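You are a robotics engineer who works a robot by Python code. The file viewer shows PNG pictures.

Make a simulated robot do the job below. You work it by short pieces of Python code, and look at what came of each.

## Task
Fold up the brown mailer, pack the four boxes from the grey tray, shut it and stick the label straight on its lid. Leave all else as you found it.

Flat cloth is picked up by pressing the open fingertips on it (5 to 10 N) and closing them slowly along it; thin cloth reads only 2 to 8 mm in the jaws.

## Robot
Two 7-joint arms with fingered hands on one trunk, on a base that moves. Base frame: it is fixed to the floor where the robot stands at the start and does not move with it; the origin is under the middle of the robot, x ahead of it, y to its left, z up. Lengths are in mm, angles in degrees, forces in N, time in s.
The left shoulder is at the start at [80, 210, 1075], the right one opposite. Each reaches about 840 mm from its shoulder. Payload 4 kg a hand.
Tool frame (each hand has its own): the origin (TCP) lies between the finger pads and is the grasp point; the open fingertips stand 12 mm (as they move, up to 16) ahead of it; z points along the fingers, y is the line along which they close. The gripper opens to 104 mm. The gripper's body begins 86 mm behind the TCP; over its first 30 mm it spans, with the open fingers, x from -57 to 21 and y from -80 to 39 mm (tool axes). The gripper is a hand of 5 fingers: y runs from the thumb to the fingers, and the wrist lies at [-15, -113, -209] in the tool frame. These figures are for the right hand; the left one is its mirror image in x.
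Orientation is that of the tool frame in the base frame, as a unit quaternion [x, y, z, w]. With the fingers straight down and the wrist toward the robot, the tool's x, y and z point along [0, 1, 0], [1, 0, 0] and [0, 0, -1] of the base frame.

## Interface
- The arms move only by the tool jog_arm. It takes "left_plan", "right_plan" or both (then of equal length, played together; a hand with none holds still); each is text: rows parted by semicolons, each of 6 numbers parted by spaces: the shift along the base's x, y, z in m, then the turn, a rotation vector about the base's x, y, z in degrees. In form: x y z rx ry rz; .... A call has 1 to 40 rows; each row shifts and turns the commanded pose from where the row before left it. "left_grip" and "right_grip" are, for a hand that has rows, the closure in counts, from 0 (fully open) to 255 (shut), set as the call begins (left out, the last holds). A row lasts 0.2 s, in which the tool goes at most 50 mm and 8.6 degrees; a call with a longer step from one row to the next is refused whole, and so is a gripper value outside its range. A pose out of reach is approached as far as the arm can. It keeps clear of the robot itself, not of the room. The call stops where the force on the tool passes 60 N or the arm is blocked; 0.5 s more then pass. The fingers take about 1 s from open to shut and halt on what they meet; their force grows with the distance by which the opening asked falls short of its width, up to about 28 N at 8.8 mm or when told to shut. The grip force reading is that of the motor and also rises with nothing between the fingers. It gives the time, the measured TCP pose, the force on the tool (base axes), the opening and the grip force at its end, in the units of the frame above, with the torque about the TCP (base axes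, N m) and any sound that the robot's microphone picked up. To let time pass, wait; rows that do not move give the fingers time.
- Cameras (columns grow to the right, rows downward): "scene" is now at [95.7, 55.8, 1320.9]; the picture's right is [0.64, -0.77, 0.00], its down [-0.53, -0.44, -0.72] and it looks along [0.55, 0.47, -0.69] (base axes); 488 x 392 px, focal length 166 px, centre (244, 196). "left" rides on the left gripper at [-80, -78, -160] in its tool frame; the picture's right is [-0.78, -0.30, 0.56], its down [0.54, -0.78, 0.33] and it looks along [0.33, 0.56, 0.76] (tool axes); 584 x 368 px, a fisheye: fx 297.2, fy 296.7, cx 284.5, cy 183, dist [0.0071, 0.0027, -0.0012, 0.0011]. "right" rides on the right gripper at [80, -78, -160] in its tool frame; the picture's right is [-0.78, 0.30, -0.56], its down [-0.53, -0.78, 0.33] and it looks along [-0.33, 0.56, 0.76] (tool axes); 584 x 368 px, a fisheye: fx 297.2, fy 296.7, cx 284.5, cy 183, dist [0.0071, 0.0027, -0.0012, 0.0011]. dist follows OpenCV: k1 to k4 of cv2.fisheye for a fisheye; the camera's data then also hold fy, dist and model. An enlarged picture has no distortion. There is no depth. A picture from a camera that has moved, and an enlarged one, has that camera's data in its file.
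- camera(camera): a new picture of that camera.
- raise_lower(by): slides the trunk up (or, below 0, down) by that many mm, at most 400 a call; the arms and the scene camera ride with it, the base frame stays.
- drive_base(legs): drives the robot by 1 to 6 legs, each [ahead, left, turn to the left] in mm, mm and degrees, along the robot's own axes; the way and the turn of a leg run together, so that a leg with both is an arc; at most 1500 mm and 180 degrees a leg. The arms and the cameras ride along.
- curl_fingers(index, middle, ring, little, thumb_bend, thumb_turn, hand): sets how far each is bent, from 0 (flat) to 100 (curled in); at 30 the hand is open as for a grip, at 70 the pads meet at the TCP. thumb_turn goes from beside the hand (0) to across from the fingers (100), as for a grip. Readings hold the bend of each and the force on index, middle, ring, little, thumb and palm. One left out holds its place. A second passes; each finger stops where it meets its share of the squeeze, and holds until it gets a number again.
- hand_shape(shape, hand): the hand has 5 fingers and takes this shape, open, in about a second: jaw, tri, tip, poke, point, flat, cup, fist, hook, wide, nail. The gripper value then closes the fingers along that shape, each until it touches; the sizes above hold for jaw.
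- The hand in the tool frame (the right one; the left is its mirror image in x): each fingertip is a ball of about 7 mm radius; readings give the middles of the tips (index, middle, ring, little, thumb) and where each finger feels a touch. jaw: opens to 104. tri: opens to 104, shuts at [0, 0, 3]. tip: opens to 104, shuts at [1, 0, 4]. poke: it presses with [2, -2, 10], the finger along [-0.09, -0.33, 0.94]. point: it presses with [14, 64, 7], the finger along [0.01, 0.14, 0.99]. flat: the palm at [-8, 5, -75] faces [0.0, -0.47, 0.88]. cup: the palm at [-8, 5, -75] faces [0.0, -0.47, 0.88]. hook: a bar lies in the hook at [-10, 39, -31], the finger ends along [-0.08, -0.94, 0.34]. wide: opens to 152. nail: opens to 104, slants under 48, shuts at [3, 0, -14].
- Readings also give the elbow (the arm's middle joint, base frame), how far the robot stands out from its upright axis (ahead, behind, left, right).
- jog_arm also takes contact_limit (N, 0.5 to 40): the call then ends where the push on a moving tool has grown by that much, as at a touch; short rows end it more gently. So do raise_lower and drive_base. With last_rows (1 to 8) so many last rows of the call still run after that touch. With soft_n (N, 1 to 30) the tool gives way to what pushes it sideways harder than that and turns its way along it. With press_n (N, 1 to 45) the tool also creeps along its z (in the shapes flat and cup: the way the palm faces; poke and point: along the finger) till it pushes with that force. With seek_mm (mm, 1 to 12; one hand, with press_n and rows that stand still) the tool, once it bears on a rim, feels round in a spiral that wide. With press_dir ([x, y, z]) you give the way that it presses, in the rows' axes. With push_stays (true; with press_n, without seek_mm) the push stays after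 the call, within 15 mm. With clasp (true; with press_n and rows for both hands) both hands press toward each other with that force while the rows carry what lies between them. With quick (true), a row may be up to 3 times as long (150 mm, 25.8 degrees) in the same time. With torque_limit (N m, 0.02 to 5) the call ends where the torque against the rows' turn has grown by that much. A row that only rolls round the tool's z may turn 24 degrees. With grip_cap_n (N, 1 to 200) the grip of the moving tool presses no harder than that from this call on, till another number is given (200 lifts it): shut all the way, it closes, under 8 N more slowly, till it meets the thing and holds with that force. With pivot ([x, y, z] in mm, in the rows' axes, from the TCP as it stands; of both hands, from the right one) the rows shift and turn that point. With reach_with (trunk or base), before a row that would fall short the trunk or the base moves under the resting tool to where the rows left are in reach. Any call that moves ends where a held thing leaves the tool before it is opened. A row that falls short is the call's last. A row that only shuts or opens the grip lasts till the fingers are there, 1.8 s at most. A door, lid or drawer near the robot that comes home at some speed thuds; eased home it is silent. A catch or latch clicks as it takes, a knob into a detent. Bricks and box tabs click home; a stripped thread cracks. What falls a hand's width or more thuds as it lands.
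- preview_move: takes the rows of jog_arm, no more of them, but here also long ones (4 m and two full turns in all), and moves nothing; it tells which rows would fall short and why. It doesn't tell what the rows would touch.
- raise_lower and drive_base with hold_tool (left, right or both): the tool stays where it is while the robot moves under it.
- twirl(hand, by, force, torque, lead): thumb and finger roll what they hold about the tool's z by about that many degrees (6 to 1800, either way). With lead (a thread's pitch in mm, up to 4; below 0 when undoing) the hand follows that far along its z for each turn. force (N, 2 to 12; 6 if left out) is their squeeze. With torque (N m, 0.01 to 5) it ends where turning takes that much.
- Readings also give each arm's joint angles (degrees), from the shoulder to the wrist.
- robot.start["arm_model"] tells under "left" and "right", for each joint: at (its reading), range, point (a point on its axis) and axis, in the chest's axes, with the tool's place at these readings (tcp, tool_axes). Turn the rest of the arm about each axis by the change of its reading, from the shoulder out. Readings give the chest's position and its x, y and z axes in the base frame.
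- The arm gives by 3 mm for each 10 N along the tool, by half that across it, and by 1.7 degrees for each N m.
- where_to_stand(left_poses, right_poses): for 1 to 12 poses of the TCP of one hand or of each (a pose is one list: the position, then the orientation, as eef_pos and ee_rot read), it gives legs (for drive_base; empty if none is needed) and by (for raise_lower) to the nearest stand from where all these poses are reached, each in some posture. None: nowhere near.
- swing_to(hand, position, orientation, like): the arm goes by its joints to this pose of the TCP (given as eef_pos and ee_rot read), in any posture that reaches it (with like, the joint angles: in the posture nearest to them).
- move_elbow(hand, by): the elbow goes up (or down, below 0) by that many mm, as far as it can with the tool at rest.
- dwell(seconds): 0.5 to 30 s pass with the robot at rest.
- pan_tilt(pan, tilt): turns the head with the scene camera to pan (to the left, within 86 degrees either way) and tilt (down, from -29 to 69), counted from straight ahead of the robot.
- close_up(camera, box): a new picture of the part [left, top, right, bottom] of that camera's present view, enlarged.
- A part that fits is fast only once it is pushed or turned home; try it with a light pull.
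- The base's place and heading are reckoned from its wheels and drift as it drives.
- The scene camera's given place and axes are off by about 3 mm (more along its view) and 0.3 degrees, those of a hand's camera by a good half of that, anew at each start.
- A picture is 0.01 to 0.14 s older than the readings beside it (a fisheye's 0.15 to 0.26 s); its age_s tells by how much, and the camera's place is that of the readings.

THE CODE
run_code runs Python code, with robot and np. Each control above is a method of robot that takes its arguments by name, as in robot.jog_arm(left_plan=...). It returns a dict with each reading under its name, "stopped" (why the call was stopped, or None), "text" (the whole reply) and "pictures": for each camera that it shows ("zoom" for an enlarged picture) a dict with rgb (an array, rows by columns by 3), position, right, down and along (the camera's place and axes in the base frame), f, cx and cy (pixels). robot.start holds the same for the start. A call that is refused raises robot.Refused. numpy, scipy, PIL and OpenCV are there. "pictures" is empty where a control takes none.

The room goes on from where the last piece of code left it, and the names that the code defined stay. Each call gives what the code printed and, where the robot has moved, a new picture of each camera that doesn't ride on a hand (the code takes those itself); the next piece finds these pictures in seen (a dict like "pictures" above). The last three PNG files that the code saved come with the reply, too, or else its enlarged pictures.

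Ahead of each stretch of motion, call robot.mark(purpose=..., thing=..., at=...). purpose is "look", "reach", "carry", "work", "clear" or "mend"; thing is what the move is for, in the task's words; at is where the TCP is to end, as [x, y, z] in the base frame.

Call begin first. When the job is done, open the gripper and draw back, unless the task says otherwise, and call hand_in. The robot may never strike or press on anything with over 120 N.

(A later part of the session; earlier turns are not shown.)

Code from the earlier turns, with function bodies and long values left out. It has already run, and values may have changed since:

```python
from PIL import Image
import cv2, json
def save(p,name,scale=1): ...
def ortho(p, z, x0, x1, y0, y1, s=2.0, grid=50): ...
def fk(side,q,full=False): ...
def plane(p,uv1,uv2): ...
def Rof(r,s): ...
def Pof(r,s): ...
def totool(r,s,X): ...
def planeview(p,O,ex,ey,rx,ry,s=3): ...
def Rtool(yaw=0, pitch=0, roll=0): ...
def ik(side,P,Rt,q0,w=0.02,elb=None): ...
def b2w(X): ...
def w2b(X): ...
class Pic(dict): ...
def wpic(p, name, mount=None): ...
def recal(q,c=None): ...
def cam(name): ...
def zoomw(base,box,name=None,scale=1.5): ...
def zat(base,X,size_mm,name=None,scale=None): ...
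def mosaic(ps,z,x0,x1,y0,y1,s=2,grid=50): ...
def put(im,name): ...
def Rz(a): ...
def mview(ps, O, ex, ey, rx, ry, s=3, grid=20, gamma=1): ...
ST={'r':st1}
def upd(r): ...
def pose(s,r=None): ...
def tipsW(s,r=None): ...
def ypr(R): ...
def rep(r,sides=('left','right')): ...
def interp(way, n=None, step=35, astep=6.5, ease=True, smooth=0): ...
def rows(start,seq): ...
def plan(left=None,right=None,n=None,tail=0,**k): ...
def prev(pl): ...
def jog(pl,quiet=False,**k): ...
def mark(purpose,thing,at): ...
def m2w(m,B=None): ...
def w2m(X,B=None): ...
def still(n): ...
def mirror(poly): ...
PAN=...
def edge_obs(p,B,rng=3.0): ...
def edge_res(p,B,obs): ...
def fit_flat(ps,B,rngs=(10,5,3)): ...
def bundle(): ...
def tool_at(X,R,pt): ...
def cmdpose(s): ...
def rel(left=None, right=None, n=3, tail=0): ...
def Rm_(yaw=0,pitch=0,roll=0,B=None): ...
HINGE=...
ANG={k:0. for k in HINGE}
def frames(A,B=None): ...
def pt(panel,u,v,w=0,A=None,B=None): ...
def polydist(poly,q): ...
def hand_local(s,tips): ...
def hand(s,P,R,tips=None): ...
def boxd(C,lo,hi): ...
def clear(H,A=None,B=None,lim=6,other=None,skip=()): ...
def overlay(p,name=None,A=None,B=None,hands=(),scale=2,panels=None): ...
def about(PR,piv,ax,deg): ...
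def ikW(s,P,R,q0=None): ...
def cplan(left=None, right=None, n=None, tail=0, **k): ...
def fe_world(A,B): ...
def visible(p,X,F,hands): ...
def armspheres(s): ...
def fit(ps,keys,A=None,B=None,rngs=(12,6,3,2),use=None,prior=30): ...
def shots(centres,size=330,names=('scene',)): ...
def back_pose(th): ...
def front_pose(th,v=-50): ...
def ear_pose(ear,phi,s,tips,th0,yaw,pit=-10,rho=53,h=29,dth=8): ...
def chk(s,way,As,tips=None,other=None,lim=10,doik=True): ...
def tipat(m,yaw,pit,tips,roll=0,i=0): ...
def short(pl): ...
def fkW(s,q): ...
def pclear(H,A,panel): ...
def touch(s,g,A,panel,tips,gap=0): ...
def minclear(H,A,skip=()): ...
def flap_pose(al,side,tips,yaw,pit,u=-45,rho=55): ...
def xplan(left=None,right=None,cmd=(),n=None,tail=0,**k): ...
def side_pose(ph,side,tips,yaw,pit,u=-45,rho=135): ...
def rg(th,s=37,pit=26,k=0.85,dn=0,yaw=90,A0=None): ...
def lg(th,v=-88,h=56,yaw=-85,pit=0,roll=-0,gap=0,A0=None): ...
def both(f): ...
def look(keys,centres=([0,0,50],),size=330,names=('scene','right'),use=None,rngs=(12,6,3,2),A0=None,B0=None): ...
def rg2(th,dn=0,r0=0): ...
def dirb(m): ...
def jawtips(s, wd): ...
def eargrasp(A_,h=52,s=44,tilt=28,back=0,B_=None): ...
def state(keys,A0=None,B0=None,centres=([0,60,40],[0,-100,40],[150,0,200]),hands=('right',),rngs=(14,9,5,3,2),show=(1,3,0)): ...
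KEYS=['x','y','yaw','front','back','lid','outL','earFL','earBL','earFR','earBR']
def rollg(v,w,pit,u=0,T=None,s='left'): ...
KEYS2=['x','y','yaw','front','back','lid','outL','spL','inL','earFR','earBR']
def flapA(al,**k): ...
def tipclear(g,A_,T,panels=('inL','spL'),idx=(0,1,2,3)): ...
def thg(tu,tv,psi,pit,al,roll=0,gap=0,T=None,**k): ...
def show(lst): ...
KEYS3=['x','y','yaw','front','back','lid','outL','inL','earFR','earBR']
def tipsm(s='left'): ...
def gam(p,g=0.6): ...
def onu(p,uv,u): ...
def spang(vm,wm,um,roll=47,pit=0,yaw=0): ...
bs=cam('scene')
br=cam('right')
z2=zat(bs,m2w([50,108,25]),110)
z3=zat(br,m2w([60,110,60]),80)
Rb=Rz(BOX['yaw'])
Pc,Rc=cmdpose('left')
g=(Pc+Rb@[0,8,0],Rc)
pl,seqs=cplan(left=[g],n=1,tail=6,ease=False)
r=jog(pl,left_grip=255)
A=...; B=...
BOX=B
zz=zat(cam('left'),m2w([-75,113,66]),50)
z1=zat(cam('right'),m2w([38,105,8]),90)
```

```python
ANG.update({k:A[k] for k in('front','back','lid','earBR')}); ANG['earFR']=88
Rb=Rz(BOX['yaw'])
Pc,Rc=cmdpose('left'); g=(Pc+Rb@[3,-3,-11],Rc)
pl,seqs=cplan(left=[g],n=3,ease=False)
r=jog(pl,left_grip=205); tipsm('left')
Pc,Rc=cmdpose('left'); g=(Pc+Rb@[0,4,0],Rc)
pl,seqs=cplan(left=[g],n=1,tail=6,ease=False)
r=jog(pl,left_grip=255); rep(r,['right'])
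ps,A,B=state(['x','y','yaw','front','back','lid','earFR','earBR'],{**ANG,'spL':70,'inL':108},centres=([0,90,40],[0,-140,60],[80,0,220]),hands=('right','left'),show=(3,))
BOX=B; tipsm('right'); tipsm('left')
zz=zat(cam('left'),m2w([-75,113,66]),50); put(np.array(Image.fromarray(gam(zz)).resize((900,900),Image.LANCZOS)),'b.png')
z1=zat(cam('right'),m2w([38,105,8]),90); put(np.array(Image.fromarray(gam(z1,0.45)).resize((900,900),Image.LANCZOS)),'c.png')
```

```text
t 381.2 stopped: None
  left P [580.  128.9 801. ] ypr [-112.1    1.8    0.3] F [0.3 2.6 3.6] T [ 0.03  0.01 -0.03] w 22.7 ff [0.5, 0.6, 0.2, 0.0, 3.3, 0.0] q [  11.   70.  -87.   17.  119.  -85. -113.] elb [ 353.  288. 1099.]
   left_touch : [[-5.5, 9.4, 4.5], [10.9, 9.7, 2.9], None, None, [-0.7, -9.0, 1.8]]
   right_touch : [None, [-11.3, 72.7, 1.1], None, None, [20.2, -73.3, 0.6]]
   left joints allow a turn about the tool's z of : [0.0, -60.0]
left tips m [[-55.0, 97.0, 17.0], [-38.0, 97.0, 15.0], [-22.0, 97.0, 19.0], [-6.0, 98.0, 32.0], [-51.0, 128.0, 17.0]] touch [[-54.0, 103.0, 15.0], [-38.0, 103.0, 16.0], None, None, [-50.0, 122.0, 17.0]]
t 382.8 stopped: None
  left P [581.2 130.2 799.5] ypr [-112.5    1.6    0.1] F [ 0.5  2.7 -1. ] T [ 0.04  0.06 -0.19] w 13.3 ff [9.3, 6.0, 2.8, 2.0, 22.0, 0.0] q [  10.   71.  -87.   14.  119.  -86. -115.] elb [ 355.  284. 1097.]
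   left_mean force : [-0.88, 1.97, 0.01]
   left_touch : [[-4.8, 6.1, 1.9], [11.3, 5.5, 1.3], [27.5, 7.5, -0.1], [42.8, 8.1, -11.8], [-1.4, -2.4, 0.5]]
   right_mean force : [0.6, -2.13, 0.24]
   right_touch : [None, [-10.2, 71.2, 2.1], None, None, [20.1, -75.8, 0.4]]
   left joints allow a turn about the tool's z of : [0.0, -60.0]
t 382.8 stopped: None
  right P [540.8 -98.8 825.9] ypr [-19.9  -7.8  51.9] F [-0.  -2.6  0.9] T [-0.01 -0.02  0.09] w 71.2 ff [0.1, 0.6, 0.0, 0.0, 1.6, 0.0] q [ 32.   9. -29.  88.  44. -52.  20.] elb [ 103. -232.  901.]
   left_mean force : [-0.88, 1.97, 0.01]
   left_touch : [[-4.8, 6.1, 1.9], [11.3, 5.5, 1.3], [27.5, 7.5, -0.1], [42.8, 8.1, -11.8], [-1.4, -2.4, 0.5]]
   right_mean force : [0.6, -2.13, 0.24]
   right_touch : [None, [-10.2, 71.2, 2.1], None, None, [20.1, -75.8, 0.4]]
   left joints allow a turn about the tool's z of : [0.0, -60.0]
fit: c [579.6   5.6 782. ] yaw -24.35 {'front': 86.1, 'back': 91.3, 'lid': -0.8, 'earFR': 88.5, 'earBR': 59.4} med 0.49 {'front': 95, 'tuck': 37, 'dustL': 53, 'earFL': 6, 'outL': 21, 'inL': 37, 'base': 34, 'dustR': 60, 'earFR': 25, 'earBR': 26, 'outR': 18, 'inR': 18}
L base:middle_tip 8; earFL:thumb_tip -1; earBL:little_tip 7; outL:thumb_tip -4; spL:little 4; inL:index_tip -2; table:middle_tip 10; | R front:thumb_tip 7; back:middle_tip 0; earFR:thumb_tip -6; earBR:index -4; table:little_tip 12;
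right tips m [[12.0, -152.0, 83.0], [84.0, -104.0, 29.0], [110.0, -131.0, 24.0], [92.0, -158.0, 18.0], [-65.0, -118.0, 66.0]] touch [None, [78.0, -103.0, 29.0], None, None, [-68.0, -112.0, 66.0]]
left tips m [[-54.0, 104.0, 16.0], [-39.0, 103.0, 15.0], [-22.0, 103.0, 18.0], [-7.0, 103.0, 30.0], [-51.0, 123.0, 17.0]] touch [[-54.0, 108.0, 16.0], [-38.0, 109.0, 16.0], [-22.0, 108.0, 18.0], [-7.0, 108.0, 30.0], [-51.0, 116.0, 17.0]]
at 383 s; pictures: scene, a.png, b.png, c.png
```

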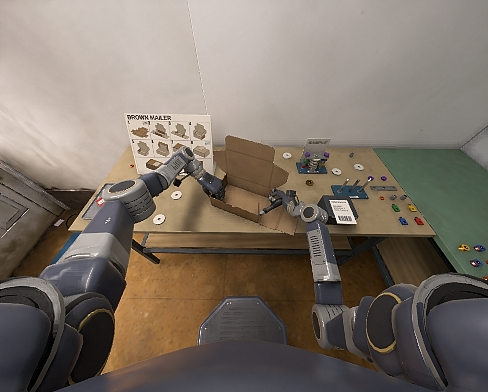

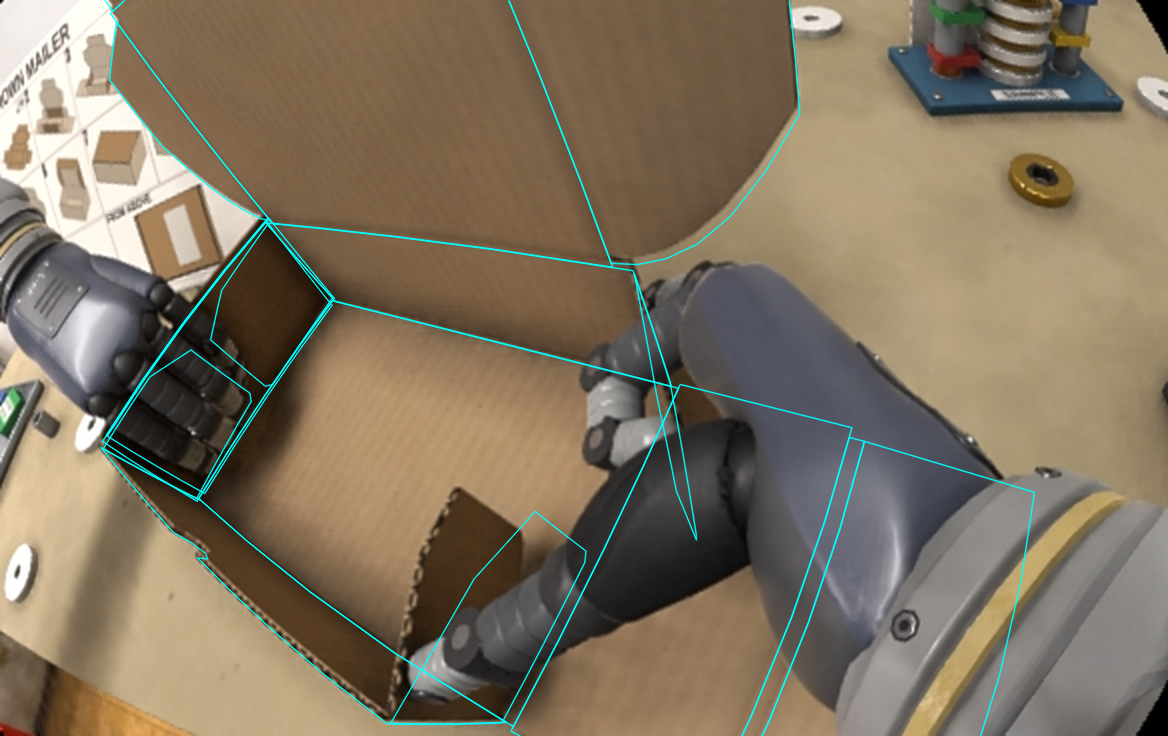

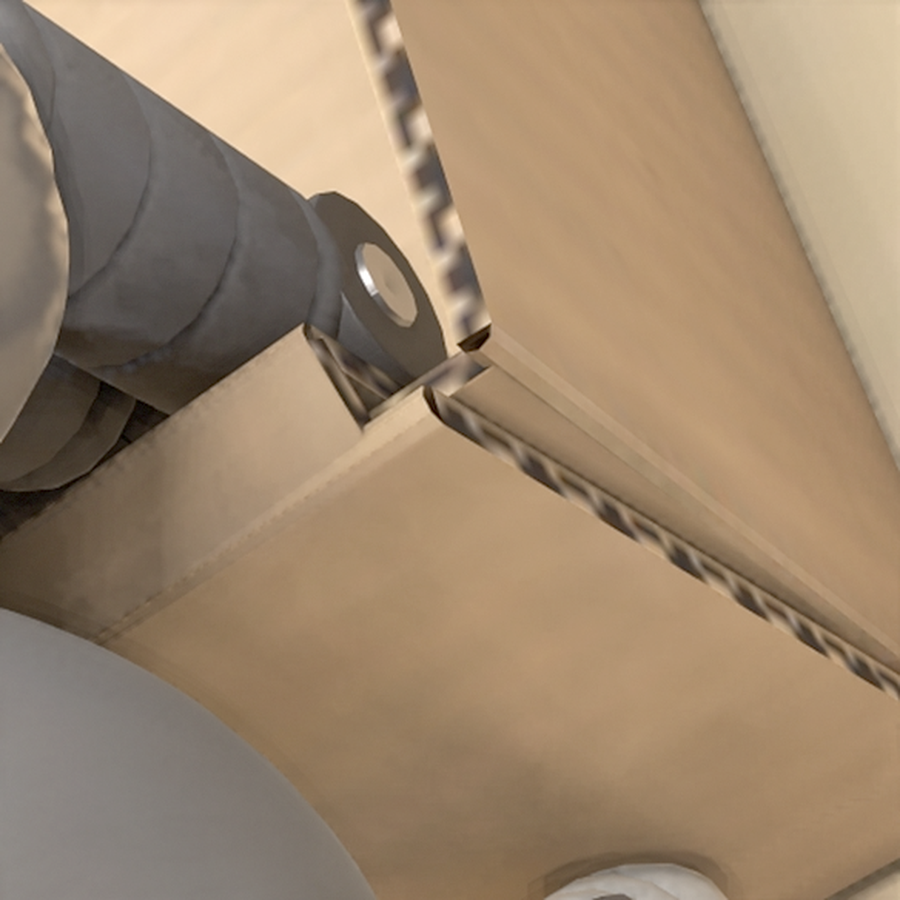

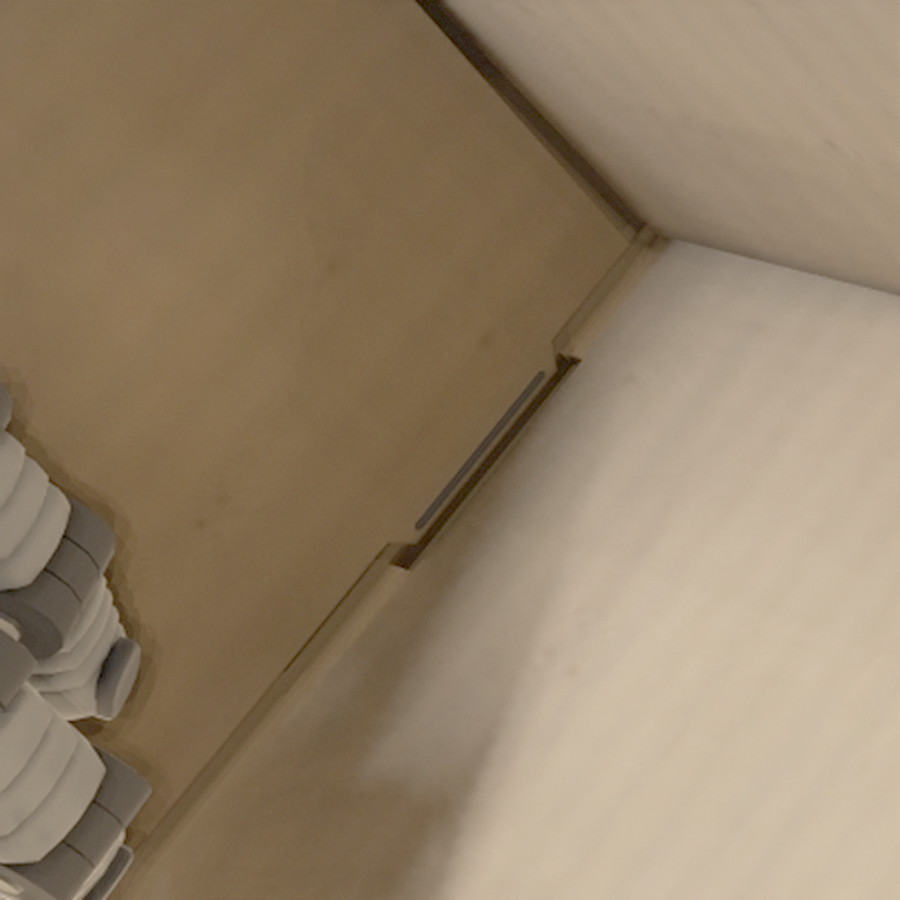

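```python
print(KEYS,KEYS2,KEYS3)
s=cam('scene'); z=zat(s,m2w([0,0,40]),480,'a.png')
l=cam('left'); save(l,'b.png',2); r=cam('right'); save(r,'c.png',2)
rep(ST['r']); tipsm('left'); tipsm('right')
```

```text
['x', 'y', 'yaw', 'front', 'back', 'lid', 'outL', 'earFL', 'earBL', 'earFR', 'earBR'] ['x', 'y', 'yaw', 'front', 'back', 'lid', 'outL', 'spL', 'inL', 'earFR', 'earBR'] ['x', 'y', 'yaw', 'front', 'back', 'lid', 'outL', 'inL', 'earFR', 'earBR']
t 382.8 stopped: None
  left P [581.2 130.2 799.5] ypr [-112.5    1.6    0.1] F [ 0.5  2.7 -1. ] T [ 0.04  0.06 -0.19] w 13.3 ff [9.3, 6.0, 2.8, 2.0, 22.0, 0.0] q [  10.   71.  -87.   14.  119.  -86. -115.] elb [ 355.  284. 1097.]
  right P [540.8 -98.8 825.9] ypr [-19.9  -7.8  51.9] F [-0.  -2.6  0.9] T [-0.01 -0.02  0.09] w 71.2 ff [0.1, 0.6, 0.0, 0.0, 1.6, 0.0] q [ 32.   9. -29.  88.  44. -52.  20.] elb [ 103. -232.  901.]
   left_mean force : [-0.88, 1.97, 0.01]
   left_touch : [[-4.8, 6.1, 1.9], [11.3, 5.5, 1.3], [27.5, 7.5, -0.1], [42.8, 8.1, -11.8], [-1.4, -2.4, 0.5]]
   right_mean force : [0.6, -2.13, 0.24]
   right_touch : [None, [-10.2, 71.2, 2.1], None, None, [20.1, -75.8, 0.4]]
   left joints allow a turn about the tool's z of : [0.0, -60.0]
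left tips m [[-54.0, 104.0, 16.0], [-39.0, 103.0, 15.0], [-22.0, 103.0, 18.0], [-7.0, 103.0, 30.0], [-51.0, 123.0, 17.0]] touch [[-54.0, 108.0, 16.0], [-38.0, 109.0, 16.0], [-22.0, 108.0, 18.0], [-7.0, 108.0, 30.0], [-51.0, 116.0, 17.0]]
right tips m [[12.0, -152.0, 83.0], [84.0, -104.0, 29.0], [110.0, -131.0, 24.0], [92.0, -158.0, 18.0], [-65.0, -118.0, 66.0]] touch [None, [78.0, -103.0, 29.0], None, None, [-68.0, -112.0, 66.0]]
at 383 s; pictures: a.png, b.png, c.png
```

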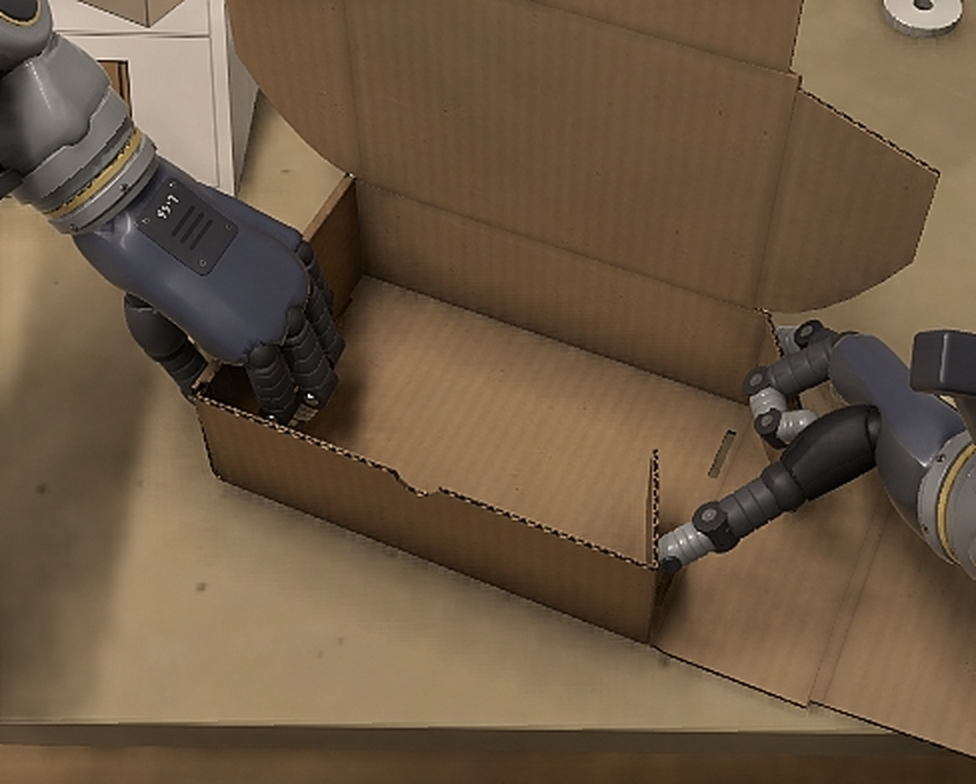

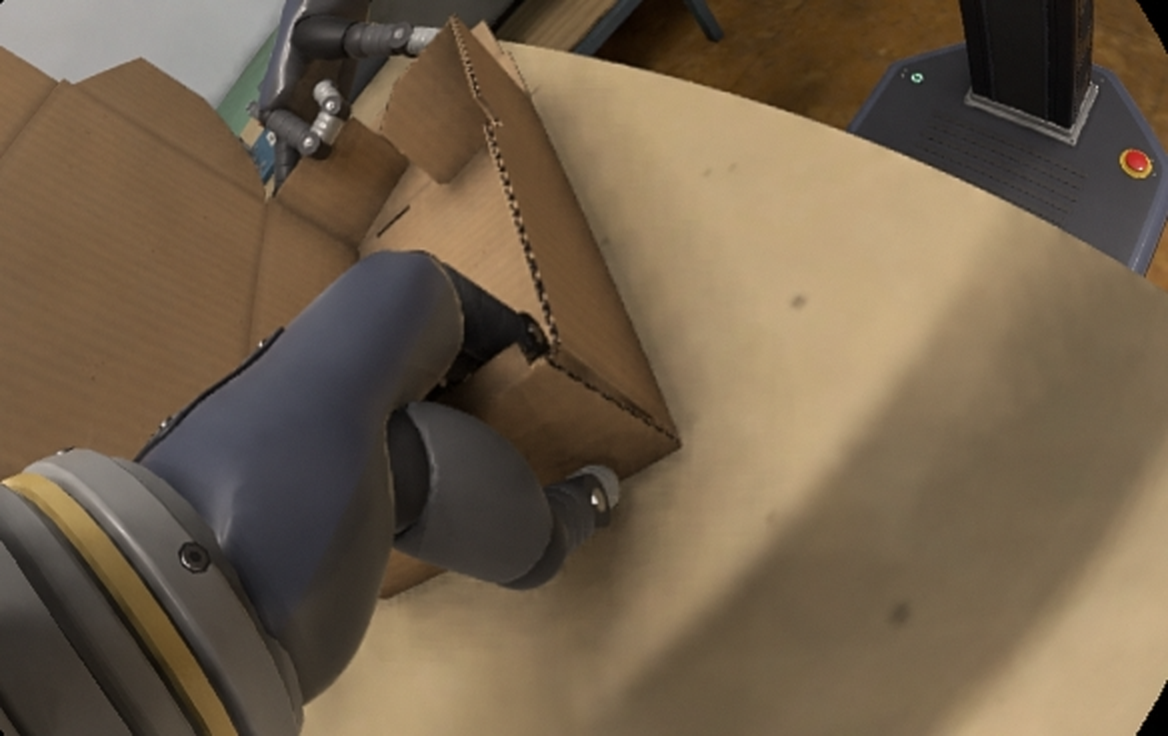

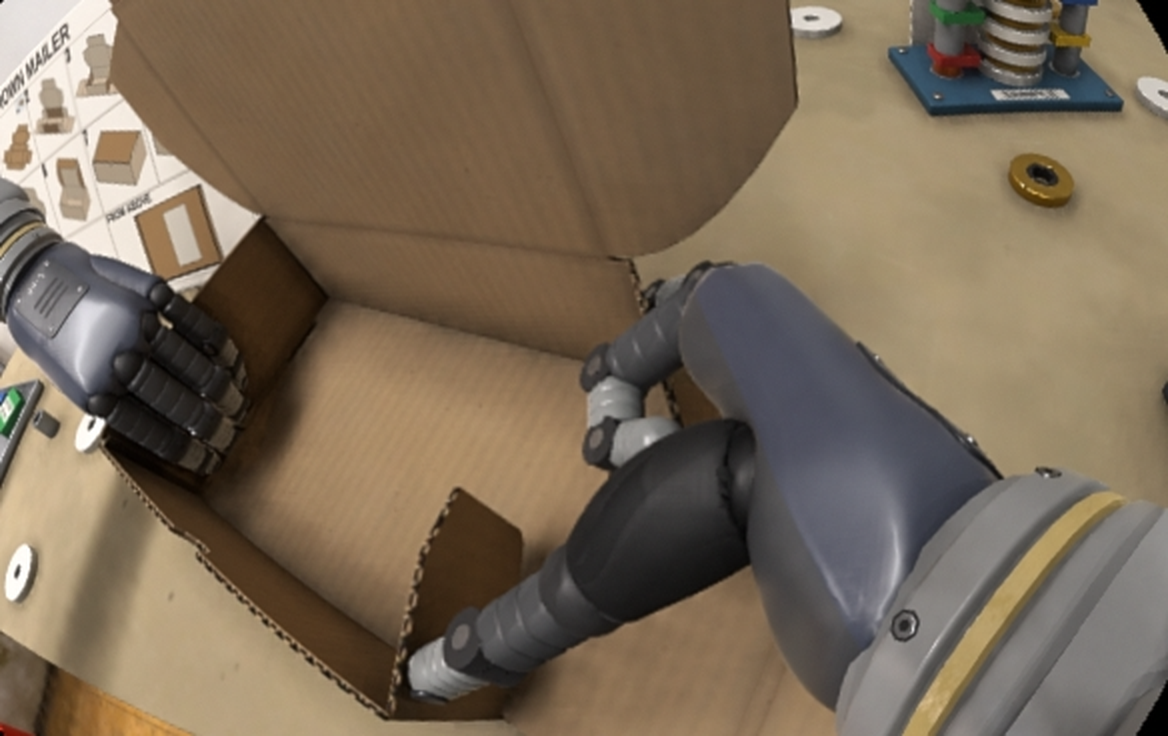

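```python
r=cam('right'); z=zat(r,m2w([35,110,35]),130); put(cv2.resize(gam(z,0.5),None,fx=2,fy=2,interpolation=cv2.INTER_CUBIC),'a.png')
s=cam('scene'); z2=zat(s,m2w([35,110,45]),150); put(cv2.resize(gam(z2,0.55),None,fx=2,fy=2,interpolation=cv2.INTER_CUBIC),'b.png')
l=cam('left'); z3=zat(l,m2w([-60,112,62]),80); put(cv2.resize(gam(z3,0.55),None,fx=2,fy=2,interpolation=cv2.INTER_CUBIC),'c.png')
print(w2m(r['position']),w2m(s['position']),w2m(l['position']))
print(HINGE); print({k:v for k,v in PAN.items() if k in('outL','spL','inL','earFL','front')})
```

```text
[ -39.573 -196.953  212.516] [-424.902 -200.803  648.715] [-130.657  195.769  172.638]
{'front': ('base', (-76, 0), (0, 1)), 'back': ('base', (76, 0), (0, -1)), 'lid': ('back', (150.5, 0), (0, -1)), 'tuck': ('lid', (299.5, 0), (0, -1)), 'dustL': ('lid', (0, 107), (1, 0)), 'dustR': ('lid', (0, -107), (-1, 0)), 'earFL': ('front', (0, 114.7), (1, 0)), 'earFR': ('front', (0, -114.7), (-1, 0)), 'earBL': ('back', (0, 114.7), (1, 0)), 'earBR': ('back', (0, -114.7), (-1, 0)), 'outL': ('base', (0, 118), (1, 0)), 'spL': ('outL', (0, 193), (1, 0)), 'inL': ('spL', (0, 199.3), (1, 0)), 'outR': ('base', (0, -118), (-1, 0)), 'spR': ('outR', (0, -193), (-1, 0)), 'inR': ('spR', (0, -199.3), (-1, 0))}
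{'front': [(-76, -114.7), (-76, 114.7), (-150.5, 114.7), (-150.5, 11), (-143, 7), (-140, 0), (-143, -7), (-150.5, -11), (-150.5, -114.7)], 'earFL': [(-79.5, 114.7), (-79.5, 182.5), (-83.5, 186.2), (-133, 186.2), (-146, 161), (-149, 114.7)], 'outL': [(-78, 118), (78, 118), (78, 193), (-78, 193)], 'spL': [(-73.5, 193), (73.5, 193), (73.5, 199.3), (-73.5, 199.3)], 'inL': [(-73.5, 199.3), (73.5, 199.3), (70.5, 272.3), (-70.5, 272.3)]}
at 383 s; pictures: a.png, b.png, c.png
```

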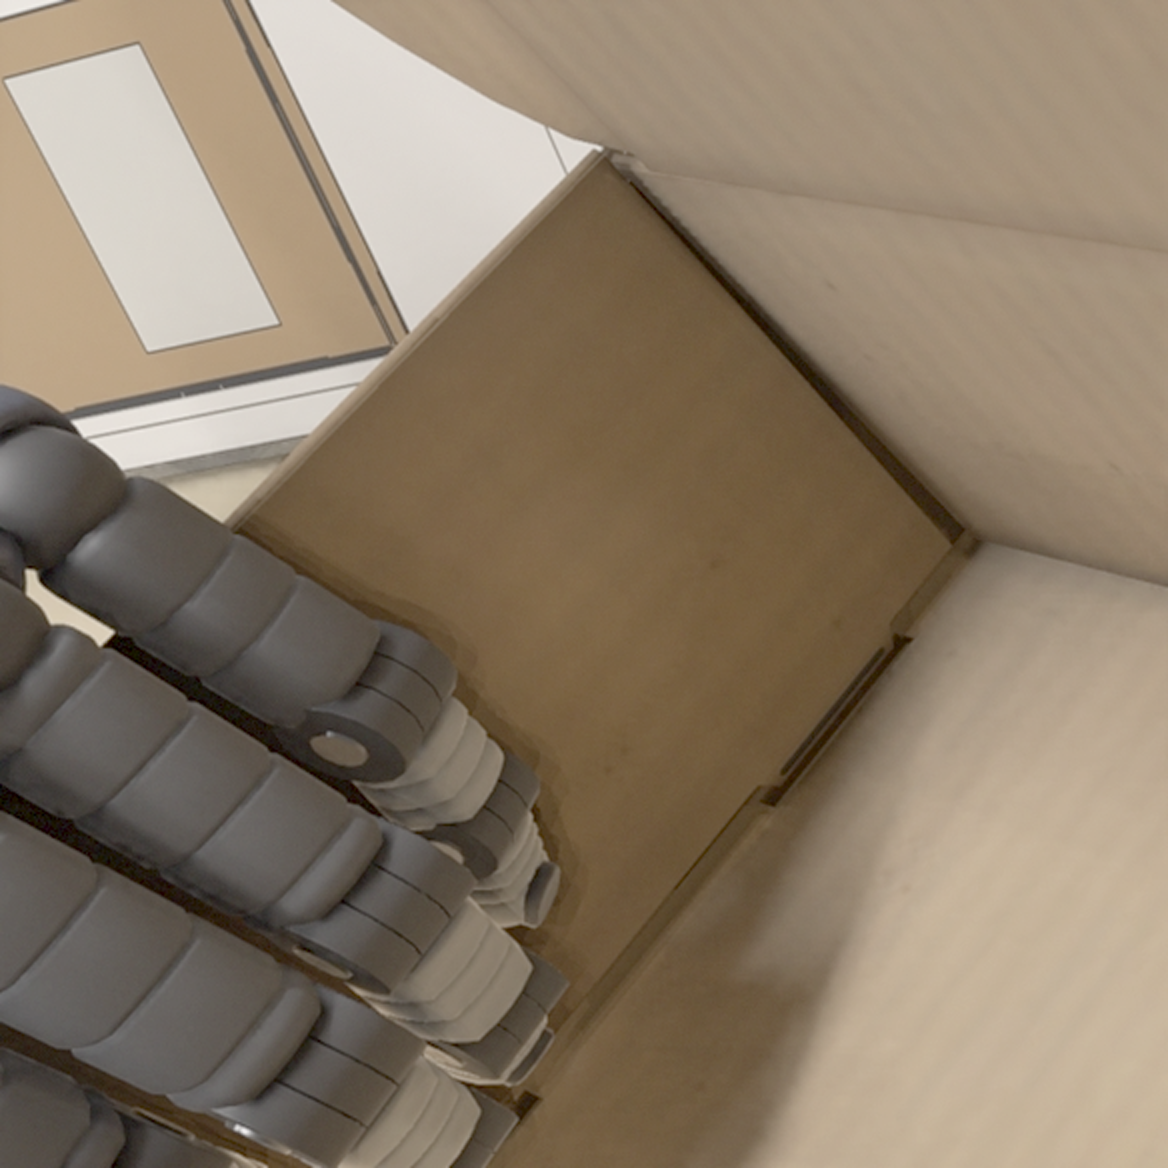

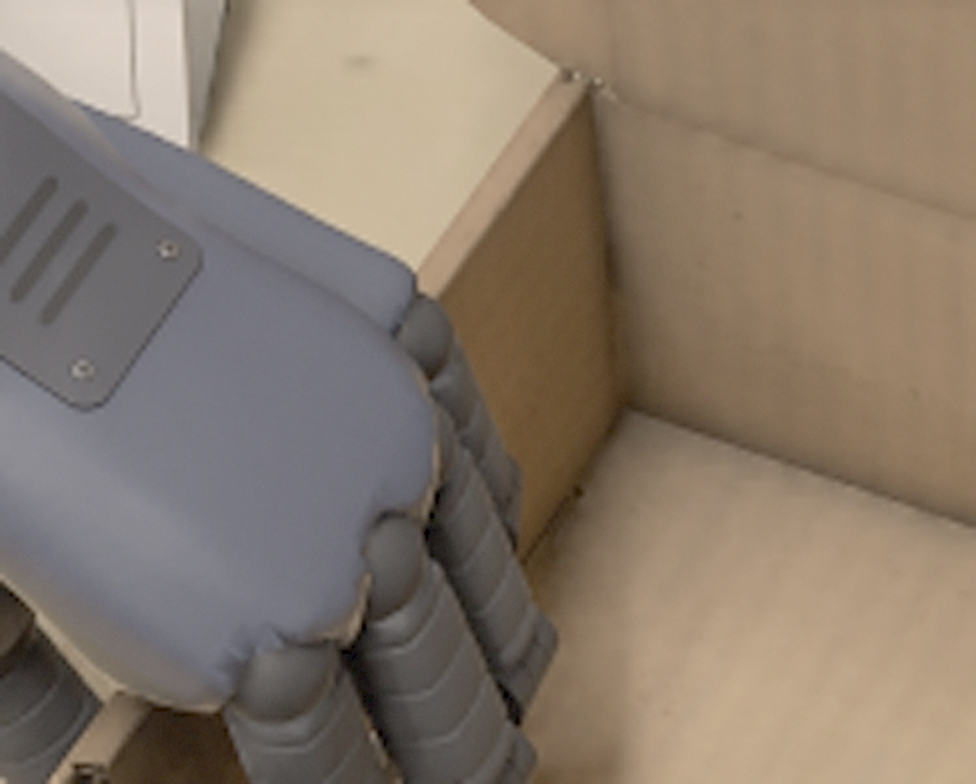

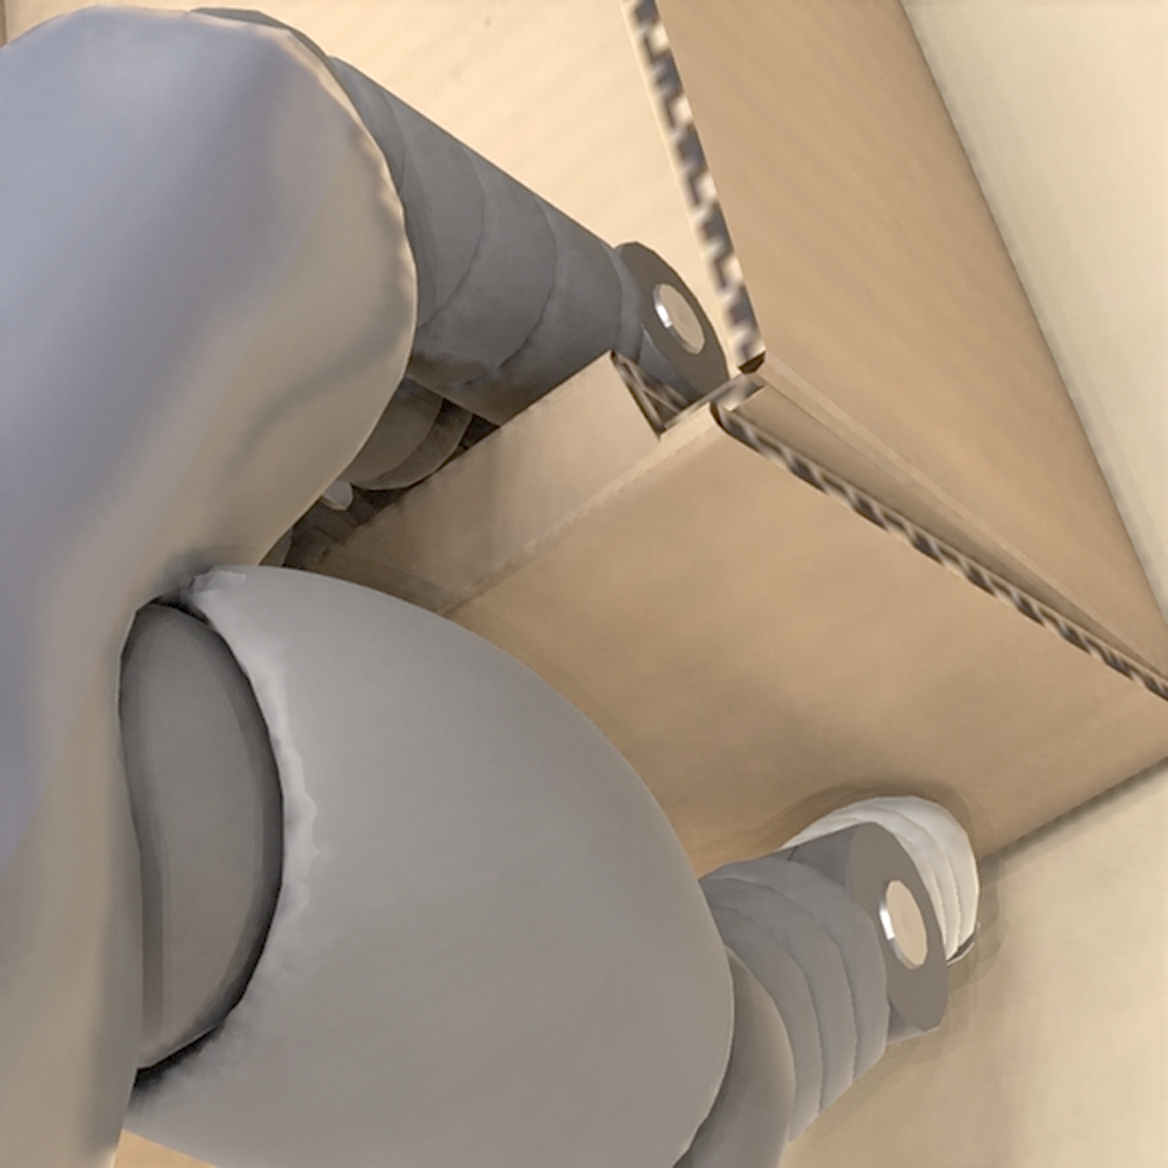

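```python
d=np.array([-40,8,0.])
PL,RL=cmdpose('left'); PR,RR=cmdpose('right')
pl,sq=cplan(left=[(PL+d,RL)],right=[(PR+d,RR)],n=6)
print(short(pl))
mark('carry','brown mailer',PL+d)
r=jog(pl)
BOX={'c':BOX['c']+d,'yaw':BOX['yaw']}
mark('work','left inner wall of the mailer',PL+d+[0,0,-4])
r=jog({'left_plan':still(8)},press_n=24,press_dir=[0,0,-1])
tipsm('left'); tipsm('right')
r_=cam('right'); z=zat(r_,m2w([35,110,35]),130); put(cv2.resize(gam(z,0.5),None,fx=1.5,fy=1.5,interpolation=cv2.INTER_CUBIC),'a.png')
l=cam('left'); z3=zat(l,m2w([-60,112,62]),80); put(cv2.resize(gam(z3,0.55),None,fx=1.5,fy=1.5,interpolation=cv2.INTER_CUBIC),'b.png')
```

```text
every row is in reach
t 384.4 stopped: None
  left P [540.3 139.  800.3] ypr [-112.5    1.6    0.2] F [0.4 1.9 0.2] T [ 0.05  0.01 -0.2 ] w 13.1 ff [9.4, 5.9, 2.8, 1.7, 21.6, 0.0] q [  25.   69.  -91.   39.  116.  -80. -105.] elb [ 325.  345. 1091.]
  right P [501.6 -90.8 826.8] ypr [-19.9  -7.8  51.9] F [-0.2 -1.6 -0.2] T [0.01 0.   0.1 ] w 71.1 ff [0.2, 0.5, 0.0, 0.0, 1.5, 0.0] q [ 34.   1. -28.  96.  42. -55.  18.] elb [  63. -211.  899.]
   left_touch : [[-4.8, 6.1, 2.3], [11.0, 6.6, 1.7], [27.6, 6.5, 0.2], [42.0, 8.1, -12.3], [-1.2, -2.8, 0.7]]
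   right_touch : [None, [-11.9, 71.3, 0.9], None, None, [20.3, -75.9, -0.5]]
   left joints allow a turn about the tool's z of : [40.0, -60.0]
   right joints allow a turn about the tool's z of : [160.0, -170.0]
t 386.1 stopped: None
  left P [539.7 139.7 795.3] ypr [-112.5    2.2    0.7] F [-3.8  6.  24. ] T [-0.03 -0.09 -0.3 ] w 13.1 ff [11.9, 7.4, 3.1, 3.1, 28.3, 0.0] q [  24.   68.  -90.   37.  116.  -80. -107.] elb [ 325.  342. 1088.]
   left_mean force : [-3.71, 2.13, 18.23]
   left_touch : [[-4.6, 6.3, 1.2], [12.1, 6.2, 1.8], [28.0, 6.5, -1.2], [43.1, 8.3, -11.9], [-1.0, -3.6, -0.5]]
   right_mean force : [1.18, -0.79, -0.03]
   right_touch : [None, [-11.0, 71.6, 1.5], None, None, [20.0, -74.7, 1.1]]
   left joints allow a turn about the tool's z of : [30.0, -60.0]
left tips m [[-56.0, 104.0, 12.0], [-40.0, 104.0, 12.0], [-24.0, 104.0, 15.0], [-10.0, 105.0, 26.0], [-53.0, 123.0, 13.0]] touch [[-56.0, 108.0, 12.0], [-40.0, 109.0, 12.0], [-24.0, 109.0, 15.0], [-9.0, 108.0, 26.0], [-53.0, 119.0, 14.0]]
right tips m [[12.0, -152.0, 83.0], [84.0, -104.0, 29.0], [110.0, -132.0, 25.0], [92.0, -158.0, 18.0], [-65.0, -119.0, 66.0]] touch [None, [78.0, -104.0, 29.0], None, None, [-67.0, -112.0, 66.0]]
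at 386 s; pictures: scene, a.png, b.png
```

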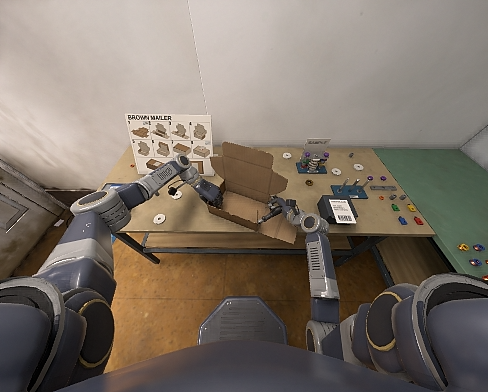

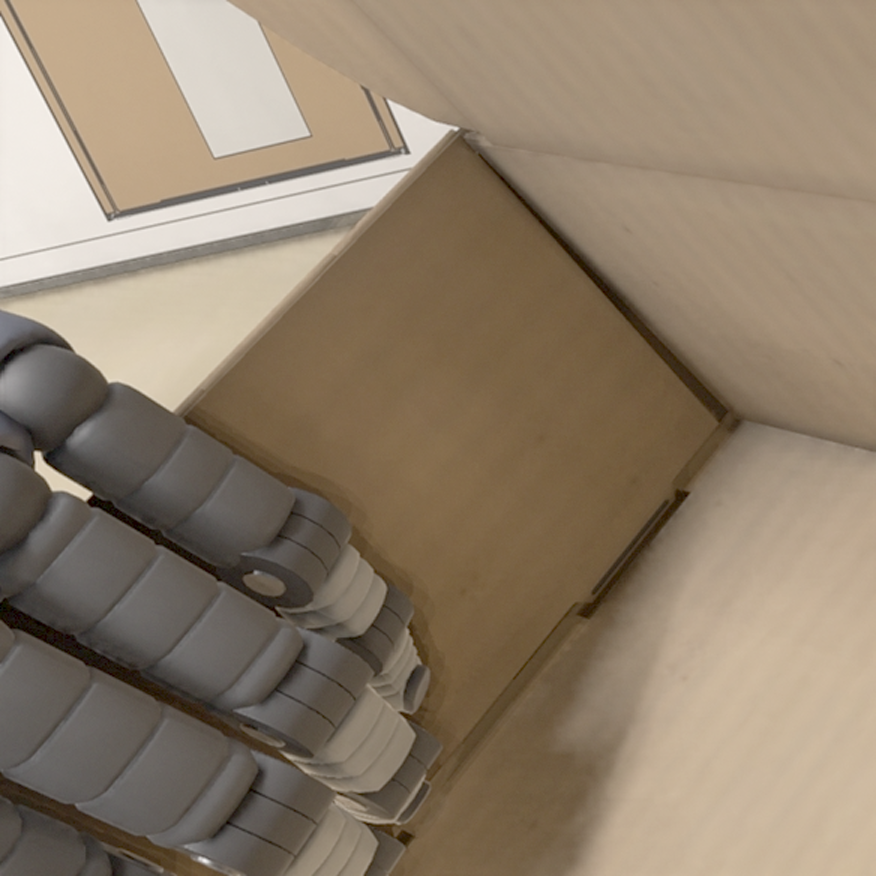

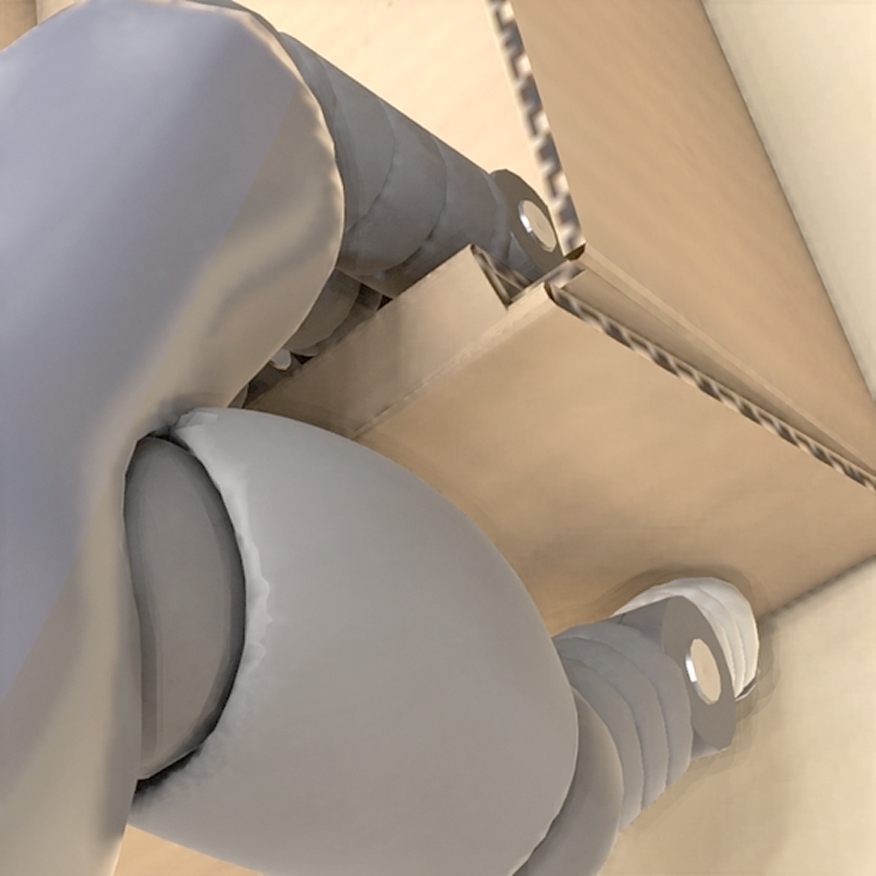

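```python
ps,A,B=state(['x','y','yaw','front','back','lid','earFR','earBR'],A0={**ANG,'front':86,'earFR':110},show=())
BOX=B; ANG.update(A)
r_=cam('right'); z=zat(r_,m2w([45,110,3]),60); put(cv2.resize(gam(z,0.4),None,fx=1.7,fy=1.7,interpolation=cv2.INTER_CUBIC),'a.png')
z2=zat(r_,m2w([65,110,72]),60); put(cv2.resize(gam(z2,0.5),None,fx=1.7,fy=1.7,interpolation=cv2.INTER_CUBIC),'b.png')
l=cam('left'); z3=zat(l,m2w([-72,114,75]),30); put(cv2.resize(gam(z3,0.7),None,fx=1.7,fy=1.7,interpolation=cv2.INTER_CUBIC),'c.png')
print(z['rgb'].shape,z3['rgb'].shape,z3['f'],z['f'])
```

```text
fit: c [539.5  13.5 782. ] yaw -23.94 {'front': 85.6, 'back': 91.1, 'lid': -0.3, 'earFR': 109.8, 'earBR': 57.0} med 0.28 {'front': 74, 'tuck': 34, 'dustL': 36, 'earFL': 2, 'outL': 12, 'inL': 43, 'base': 27, 'dustR': 37, 'earFR': 48, 'earBR': 6, 'outR': 9, 'inR': 5}
L base:middle_tip 4; earFL:thumb_tip -0; earBL:little_tip 8; outL:thumb_tip -3; spL:palm 0; inL:index_tip -8; table:middle_tip 6; | R front:thumb_tip 7; back:middle_tip -1; earFR:thumb_tip -0; earBR:index -2;
(584, 584, 3) (584, 584, 3) 2178.6 2178.6
at 386 s; pictures: a.png, b.png, c.png
```

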